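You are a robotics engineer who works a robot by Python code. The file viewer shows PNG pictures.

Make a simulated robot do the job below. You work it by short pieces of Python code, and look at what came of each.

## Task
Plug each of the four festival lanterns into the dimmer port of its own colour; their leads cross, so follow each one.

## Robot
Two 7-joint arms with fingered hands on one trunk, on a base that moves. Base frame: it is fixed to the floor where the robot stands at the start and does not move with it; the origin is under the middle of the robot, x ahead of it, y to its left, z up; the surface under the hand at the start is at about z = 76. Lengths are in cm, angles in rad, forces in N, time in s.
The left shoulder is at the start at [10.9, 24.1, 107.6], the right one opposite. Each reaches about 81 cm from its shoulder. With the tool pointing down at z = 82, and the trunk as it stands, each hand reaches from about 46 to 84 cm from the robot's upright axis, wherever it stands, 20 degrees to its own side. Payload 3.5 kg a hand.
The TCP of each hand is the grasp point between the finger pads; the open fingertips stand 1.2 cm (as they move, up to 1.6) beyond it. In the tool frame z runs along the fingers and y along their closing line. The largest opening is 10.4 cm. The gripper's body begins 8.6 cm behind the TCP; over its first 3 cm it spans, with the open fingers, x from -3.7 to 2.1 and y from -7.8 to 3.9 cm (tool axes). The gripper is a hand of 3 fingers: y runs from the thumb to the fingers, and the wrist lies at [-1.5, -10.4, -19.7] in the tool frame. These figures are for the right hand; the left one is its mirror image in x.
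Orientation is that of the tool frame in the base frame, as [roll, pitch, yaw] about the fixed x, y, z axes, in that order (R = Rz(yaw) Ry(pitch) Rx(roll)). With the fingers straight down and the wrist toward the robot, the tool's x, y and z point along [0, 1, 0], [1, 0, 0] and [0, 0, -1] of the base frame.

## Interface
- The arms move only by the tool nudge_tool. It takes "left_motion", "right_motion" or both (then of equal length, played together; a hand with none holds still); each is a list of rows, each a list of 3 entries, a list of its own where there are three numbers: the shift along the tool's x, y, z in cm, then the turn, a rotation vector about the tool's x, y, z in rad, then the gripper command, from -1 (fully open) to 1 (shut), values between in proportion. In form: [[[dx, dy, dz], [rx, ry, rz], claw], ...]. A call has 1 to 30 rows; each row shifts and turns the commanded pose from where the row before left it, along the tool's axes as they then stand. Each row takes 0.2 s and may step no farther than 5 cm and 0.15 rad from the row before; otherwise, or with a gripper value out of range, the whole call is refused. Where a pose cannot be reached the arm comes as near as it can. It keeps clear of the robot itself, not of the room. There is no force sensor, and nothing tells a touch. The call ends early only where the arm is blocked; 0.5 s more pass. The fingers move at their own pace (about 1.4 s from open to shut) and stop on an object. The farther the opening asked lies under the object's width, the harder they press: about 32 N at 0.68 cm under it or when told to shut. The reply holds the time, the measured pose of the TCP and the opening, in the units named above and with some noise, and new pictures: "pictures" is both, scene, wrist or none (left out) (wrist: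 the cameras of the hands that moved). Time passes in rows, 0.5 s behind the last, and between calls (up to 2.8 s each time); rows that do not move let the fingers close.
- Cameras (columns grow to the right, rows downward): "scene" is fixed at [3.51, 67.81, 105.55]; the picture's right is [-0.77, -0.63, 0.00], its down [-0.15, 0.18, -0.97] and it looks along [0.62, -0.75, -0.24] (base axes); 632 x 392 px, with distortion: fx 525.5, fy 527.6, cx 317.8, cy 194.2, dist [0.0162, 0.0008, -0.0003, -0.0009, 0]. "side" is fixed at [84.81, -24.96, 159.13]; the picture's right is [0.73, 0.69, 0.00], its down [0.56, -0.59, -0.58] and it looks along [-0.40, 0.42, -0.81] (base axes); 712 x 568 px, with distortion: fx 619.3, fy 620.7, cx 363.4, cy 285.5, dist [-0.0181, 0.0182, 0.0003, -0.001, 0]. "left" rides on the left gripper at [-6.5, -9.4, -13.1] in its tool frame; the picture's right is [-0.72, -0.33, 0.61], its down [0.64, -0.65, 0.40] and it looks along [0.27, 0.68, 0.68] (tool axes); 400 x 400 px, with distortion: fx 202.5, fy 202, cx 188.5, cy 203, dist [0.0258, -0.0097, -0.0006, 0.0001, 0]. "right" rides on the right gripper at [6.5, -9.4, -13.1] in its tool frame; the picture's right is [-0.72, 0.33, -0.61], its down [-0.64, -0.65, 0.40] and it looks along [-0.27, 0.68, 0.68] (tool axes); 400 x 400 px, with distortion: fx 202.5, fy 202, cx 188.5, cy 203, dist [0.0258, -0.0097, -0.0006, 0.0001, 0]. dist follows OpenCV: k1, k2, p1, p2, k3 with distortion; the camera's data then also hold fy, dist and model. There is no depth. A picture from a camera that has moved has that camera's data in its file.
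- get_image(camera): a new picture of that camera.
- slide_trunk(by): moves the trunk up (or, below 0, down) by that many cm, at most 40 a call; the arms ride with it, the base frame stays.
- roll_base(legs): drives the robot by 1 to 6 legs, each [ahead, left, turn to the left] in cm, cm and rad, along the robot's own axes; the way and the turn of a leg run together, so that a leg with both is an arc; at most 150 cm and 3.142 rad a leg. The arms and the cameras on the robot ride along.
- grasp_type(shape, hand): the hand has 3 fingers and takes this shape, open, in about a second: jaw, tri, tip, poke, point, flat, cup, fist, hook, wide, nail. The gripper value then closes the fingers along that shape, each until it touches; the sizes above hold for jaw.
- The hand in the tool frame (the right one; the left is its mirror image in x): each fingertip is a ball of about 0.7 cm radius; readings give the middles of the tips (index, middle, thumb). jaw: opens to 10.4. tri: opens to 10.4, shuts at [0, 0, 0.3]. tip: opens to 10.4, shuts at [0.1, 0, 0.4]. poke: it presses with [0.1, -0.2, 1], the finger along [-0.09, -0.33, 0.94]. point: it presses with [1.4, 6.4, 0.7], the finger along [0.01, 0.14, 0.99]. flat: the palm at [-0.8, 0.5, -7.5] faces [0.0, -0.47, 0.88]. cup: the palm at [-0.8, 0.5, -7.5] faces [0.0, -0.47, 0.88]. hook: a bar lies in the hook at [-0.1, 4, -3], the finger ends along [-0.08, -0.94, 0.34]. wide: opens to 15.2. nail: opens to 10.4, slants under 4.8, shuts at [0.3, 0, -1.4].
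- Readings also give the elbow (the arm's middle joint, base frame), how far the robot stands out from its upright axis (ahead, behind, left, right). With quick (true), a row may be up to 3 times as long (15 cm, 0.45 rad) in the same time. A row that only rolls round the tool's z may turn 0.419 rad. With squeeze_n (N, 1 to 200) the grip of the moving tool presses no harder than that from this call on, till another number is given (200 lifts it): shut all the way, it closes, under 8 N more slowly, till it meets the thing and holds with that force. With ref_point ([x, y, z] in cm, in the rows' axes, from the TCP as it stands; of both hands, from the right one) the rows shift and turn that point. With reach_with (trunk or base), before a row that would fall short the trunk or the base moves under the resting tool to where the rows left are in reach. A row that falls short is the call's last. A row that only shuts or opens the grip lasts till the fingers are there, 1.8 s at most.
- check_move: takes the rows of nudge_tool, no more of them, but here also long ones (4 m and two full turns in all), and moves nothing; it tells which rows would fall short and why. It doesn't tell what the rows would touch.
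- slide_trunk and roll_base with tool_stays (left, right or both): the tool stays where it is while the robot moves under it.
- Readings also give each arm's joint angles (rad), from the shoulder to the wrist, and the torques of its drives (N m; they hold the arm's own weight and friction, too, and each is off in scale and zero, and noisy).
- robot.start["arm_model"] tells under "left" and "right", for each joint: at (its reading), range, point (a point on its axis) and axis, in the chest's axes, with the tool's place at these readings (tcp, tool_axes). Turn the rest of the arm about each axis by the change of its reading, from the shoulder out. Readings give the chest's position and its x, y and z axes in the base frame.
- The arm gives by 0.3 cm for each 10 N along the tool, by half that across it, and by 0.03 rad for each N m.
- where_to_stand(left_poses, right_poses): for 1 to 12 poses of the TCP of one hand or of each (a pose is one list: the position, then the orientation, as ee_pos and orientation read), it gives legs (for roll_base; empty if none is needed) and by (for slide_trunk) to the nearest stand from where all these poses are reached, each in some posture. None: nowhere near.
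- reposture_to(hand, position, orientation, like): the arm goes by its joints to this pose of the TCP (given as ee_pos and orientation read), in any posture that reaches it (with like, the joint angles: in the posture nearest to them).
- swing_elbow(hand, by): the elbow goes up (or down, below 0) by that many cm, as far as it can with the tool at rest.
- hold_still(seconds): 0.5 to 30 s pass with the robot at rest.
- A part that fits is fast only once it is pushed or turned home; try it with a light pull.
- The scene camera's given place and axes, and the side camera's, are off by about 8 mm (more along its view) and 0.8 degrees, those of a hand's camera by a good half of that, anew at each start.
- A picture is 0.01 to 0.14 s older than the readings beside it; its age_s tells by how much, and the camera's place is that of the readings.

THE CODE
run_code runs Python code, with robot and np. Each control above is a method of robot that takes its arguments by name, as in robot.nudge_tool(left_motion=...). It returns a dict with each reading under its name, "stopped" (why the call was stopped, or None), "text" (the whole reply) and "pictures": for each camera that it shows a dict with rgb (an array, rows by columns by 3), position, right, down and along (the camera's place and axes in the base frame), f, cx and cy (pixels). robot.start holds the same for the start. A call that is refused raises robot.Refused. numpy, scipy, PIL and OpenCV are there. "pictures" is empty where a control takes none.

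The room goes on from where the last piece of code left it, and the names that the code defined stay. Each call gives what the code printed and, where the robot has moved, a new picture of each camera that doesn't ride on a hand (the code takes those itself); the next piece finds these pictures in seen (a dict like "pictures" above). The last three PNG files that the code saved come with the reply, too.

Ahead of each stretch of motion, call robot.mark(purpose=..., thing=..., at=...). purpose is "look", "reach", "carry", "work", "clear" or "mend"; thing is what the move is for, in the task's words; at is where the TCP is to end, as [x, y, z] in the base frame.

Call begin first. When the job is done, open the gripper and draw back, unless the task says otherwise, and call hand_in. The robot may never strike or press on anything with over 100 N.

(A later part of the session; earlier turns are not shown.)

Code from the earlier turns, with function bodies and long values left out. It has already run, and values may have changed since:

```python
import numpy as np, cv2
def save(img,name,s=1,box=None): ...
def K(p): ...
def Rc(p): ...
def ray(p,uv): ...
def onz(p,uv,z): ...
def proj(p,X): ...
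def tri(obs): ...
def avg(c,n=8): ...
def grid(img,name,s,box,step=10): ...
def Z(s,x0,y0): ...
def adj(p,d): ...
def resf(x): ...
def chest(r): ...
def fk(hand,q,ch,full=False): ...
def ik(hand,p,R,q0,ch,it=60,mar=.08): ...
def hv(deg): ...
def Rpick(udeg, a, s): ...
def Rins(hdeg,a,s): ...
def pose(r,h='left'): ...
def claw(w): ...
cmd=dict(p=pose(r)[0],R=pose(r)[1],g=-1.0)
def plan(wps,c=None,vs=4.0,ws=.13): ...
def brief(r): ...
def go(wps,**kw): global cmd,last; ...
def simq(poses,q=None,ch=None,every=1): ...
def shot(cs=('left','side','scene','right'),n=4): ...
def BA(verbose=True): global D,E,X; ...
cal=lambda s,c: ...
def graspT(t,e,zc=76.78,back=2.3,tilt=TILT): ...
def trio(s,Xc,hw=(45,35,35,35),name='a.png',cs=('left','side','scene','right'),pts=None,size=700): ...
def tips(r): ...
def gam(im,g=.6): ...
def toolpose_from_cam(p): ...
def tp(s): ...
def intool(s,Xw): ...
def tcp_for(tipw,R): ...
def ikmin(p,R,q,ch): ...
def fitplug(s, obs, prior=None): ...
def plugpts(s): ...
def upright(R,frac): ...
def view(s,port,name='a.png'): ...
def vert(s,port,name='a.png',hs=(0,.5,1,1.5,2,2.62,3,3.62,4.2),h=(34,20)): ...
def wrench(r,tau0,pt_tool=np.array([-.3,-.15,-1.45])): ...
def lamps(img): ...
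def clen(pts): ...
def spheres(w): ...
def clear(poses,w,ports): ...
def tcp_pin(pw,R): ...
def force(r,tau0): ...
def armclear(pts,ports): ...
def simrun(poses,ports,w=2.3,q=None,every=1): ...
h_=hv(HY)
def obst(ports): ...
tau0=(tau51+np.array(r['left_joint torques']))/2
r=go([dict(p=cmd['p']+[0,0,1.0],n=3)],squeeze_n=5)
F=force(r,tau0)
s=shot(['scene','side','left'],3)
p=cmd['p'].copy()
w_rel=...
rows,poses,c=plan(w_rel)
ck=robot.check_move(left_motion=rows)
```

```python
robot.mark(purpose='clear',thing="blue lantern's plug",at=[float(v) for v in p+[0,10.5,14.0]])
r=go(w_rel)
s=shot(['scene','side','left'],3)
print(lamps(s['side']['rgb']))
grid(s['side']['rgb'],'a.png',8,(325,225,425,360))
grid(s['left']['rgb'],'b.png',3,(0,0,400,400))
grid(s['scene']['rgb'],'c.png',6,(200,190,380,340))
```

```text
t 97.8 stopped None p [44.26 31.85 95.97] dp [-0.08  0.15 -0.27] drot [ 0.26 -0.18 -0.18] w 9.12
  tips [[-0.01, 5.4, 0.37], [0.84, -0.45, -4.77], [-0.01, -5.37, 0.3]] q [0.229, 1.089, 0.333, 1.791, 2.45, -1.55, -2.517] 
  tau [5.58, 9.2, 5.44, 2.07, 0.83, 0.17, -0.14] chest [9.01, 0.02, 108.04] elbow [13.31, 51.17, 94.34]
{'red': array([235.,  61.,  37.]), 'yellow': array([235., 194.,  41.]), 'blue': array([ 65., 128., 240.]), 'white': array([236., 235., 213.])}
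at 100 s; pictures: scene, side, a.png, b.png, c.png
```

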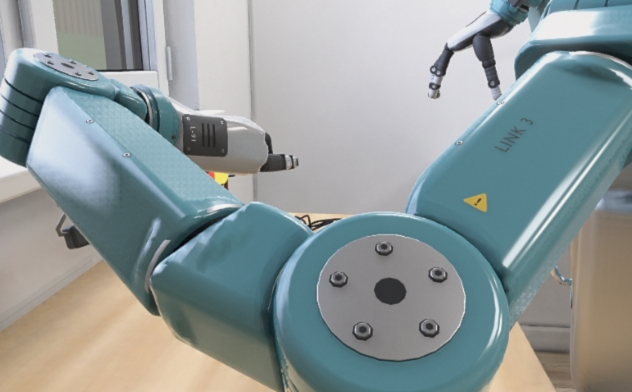

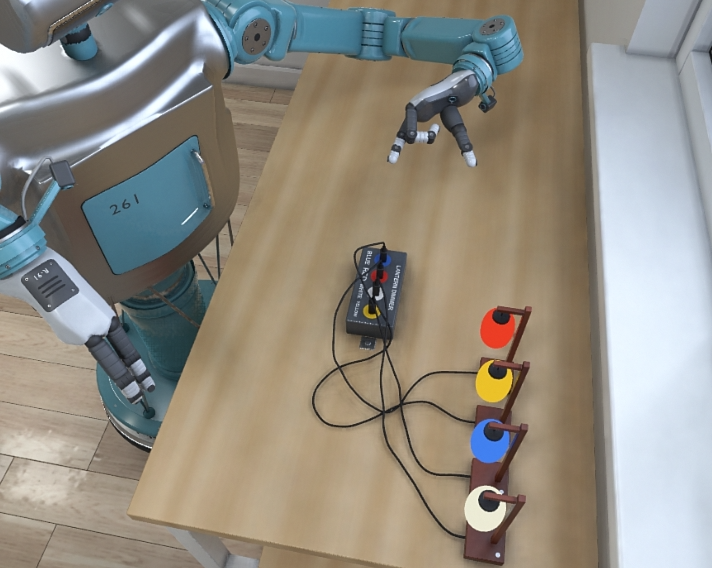

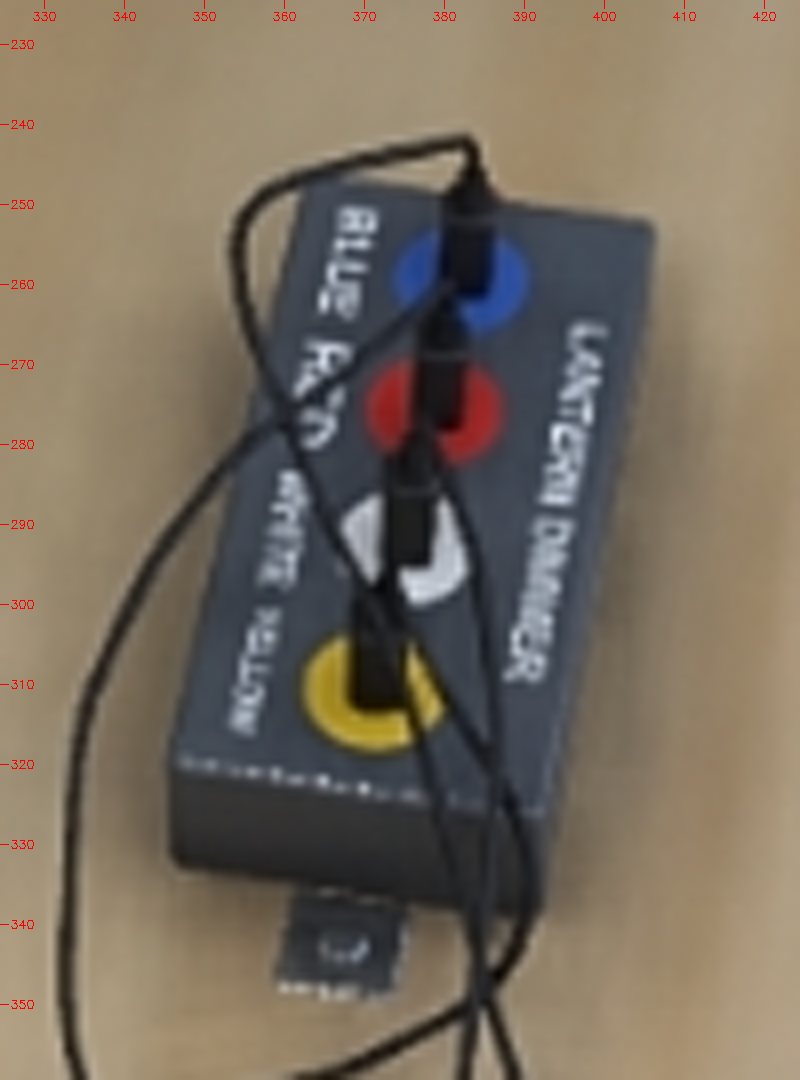

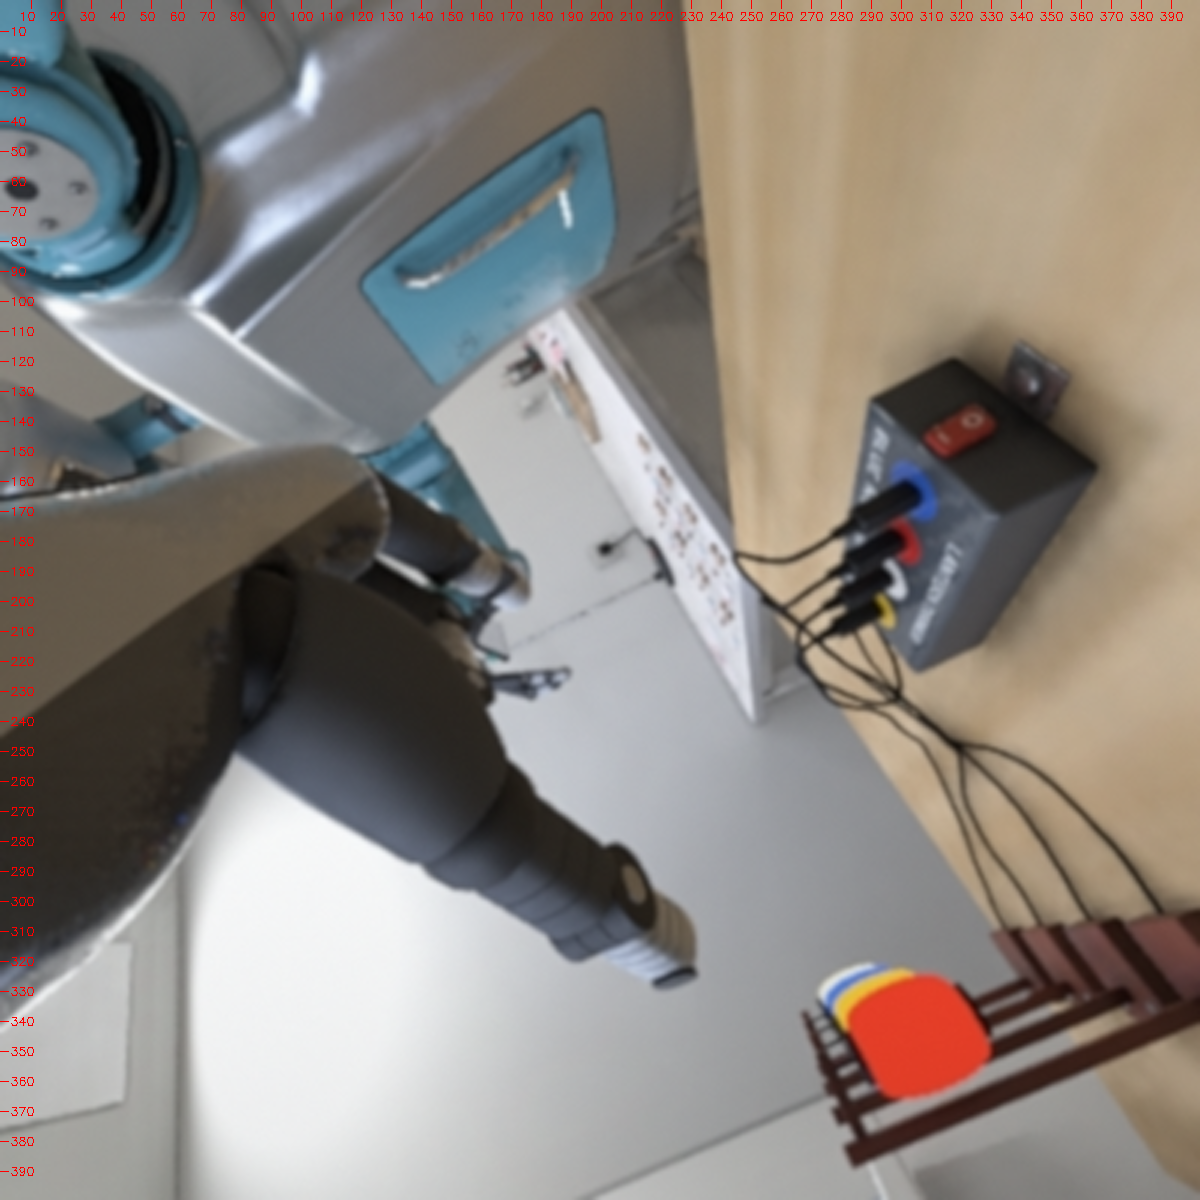

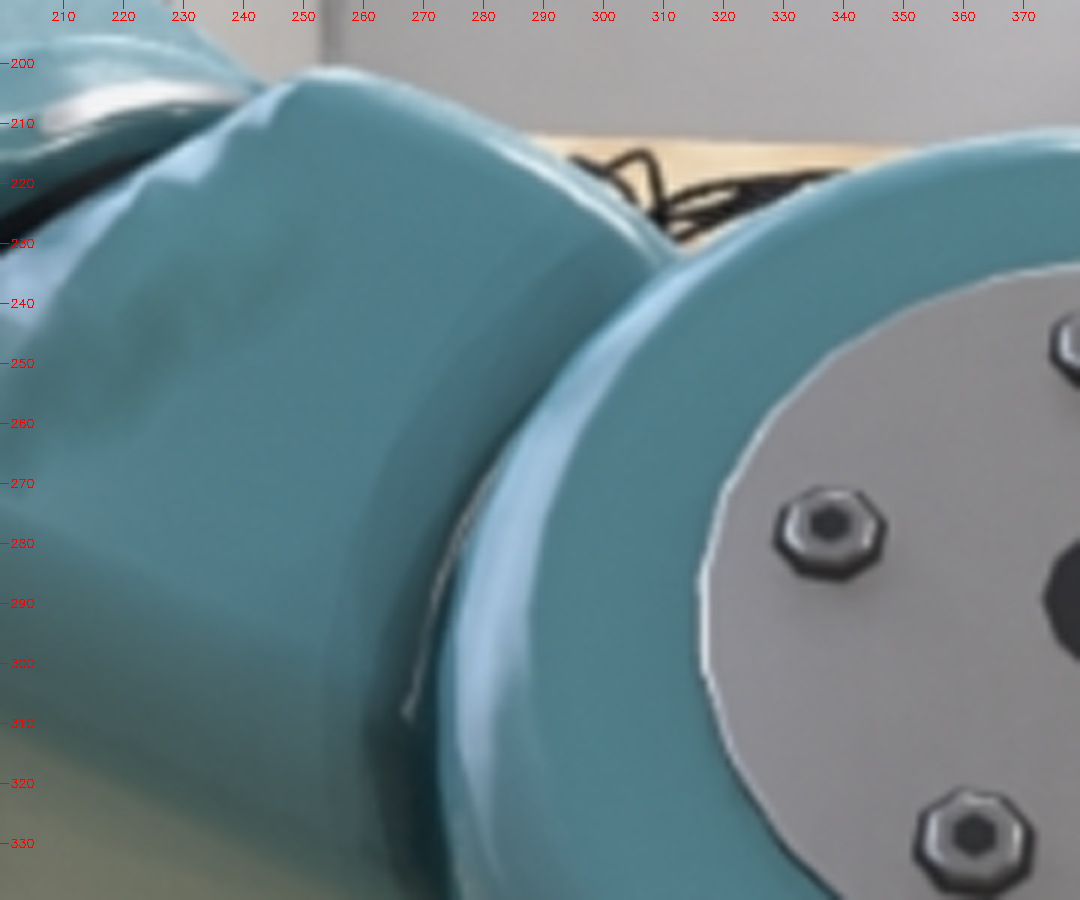

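```python
from PIL import Image
a=robot.start['pictures']['side']['rgb']; b=s['side']['rgb']
im=np.concatenate([np.asarray(a)[220:568,290:560],np.asarray(b)[220:568,290:560]],1).astype(np.uint8)
Image.fromarray(im).resize((im.shape[1]*3,im.shape[0]*3),Image.LANCZOS).save('cmp.png')
grid(s['left']['rgb'],'b.png',10,(260,125,350,230))
```

```text
at 100 s; pictures: cmp.png, b.png
```

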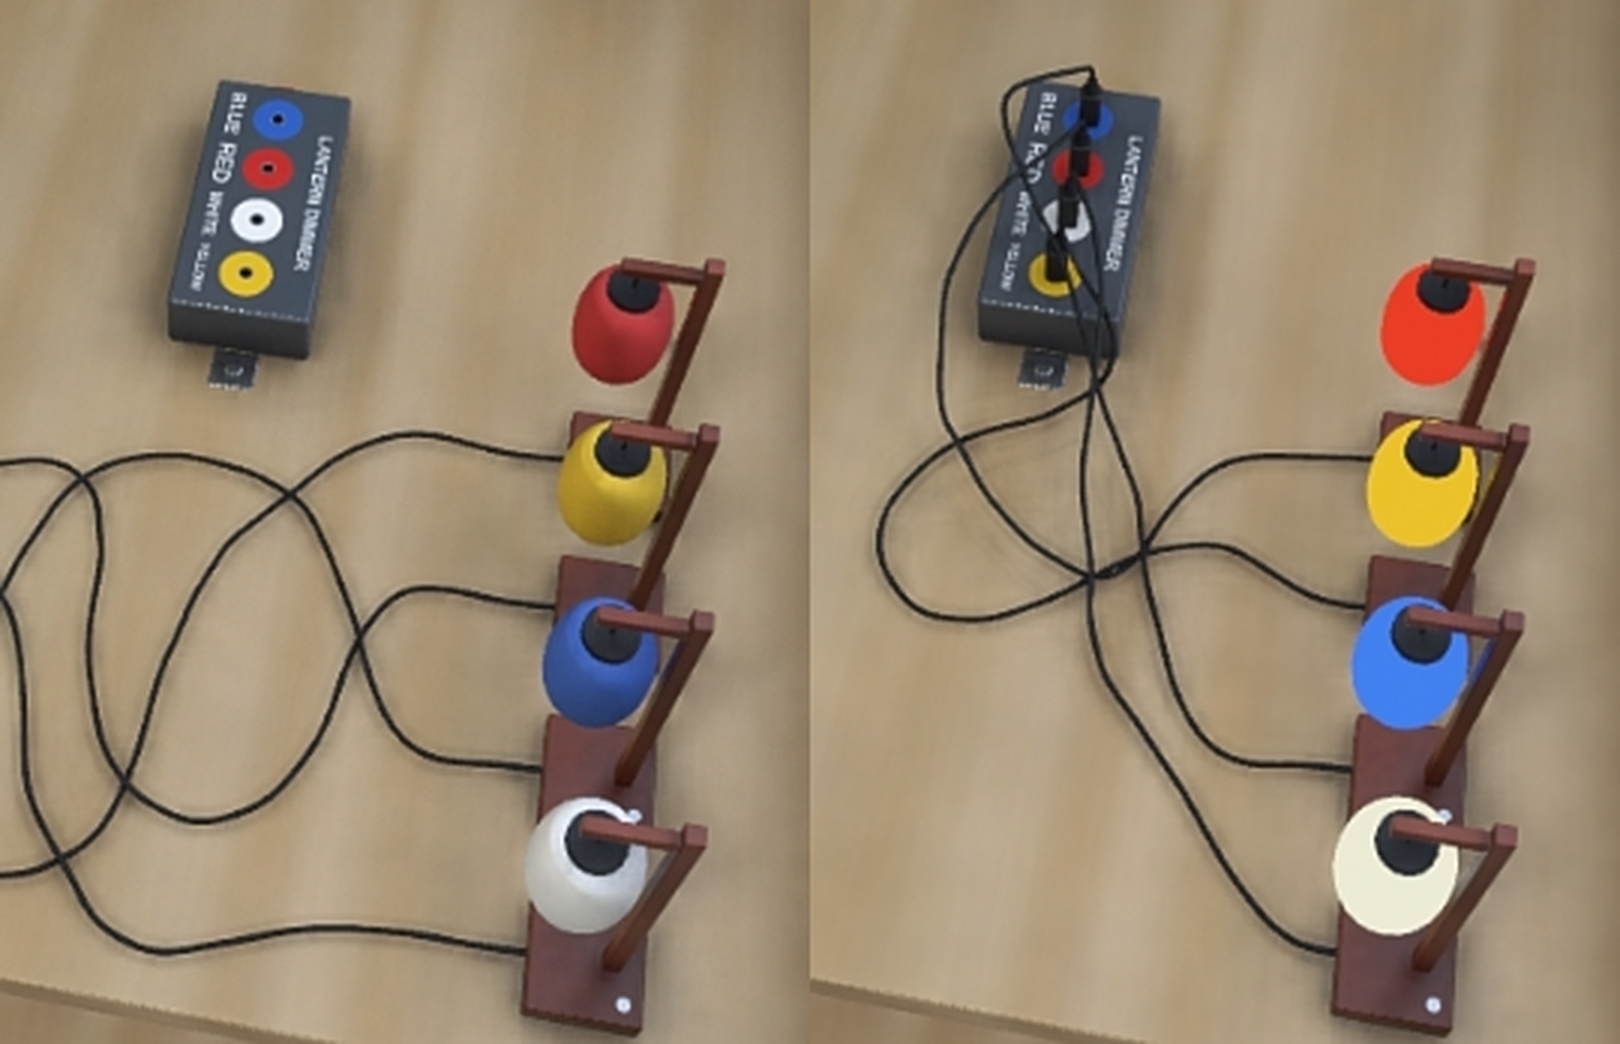

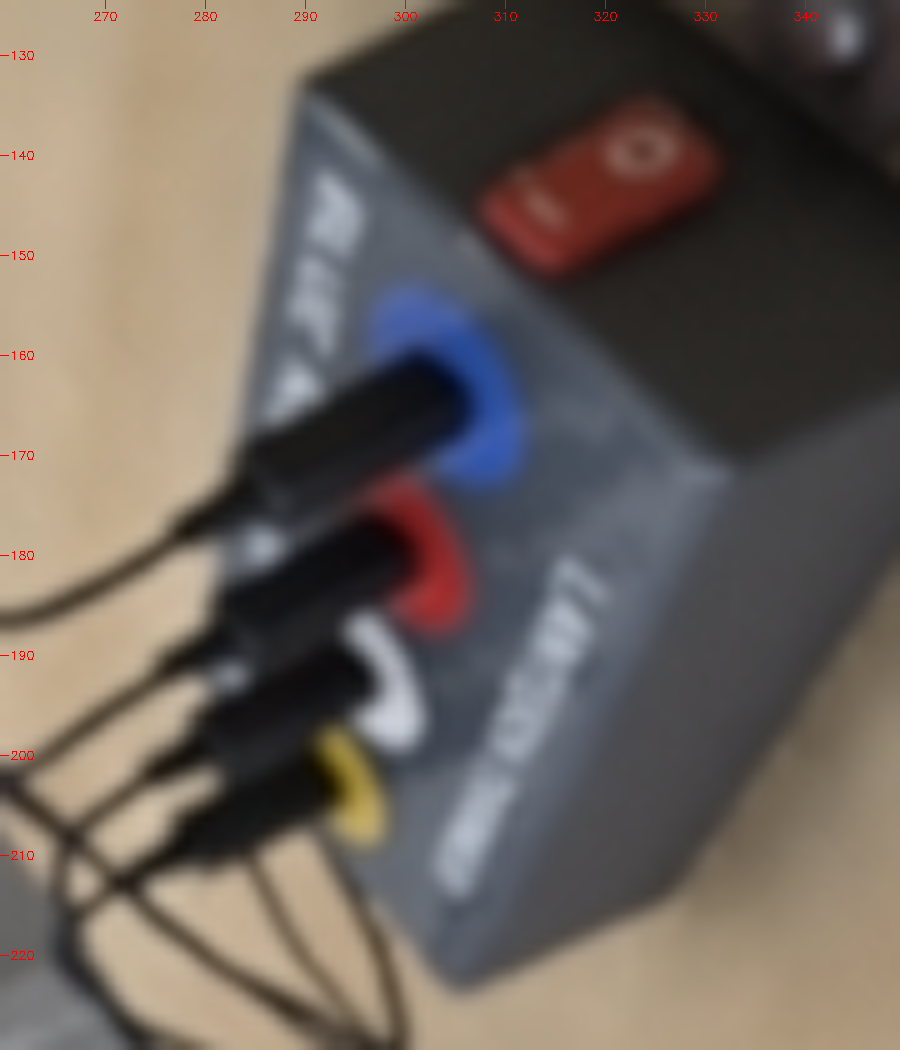

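Request:
hand_in()

```text
Handed in.
```

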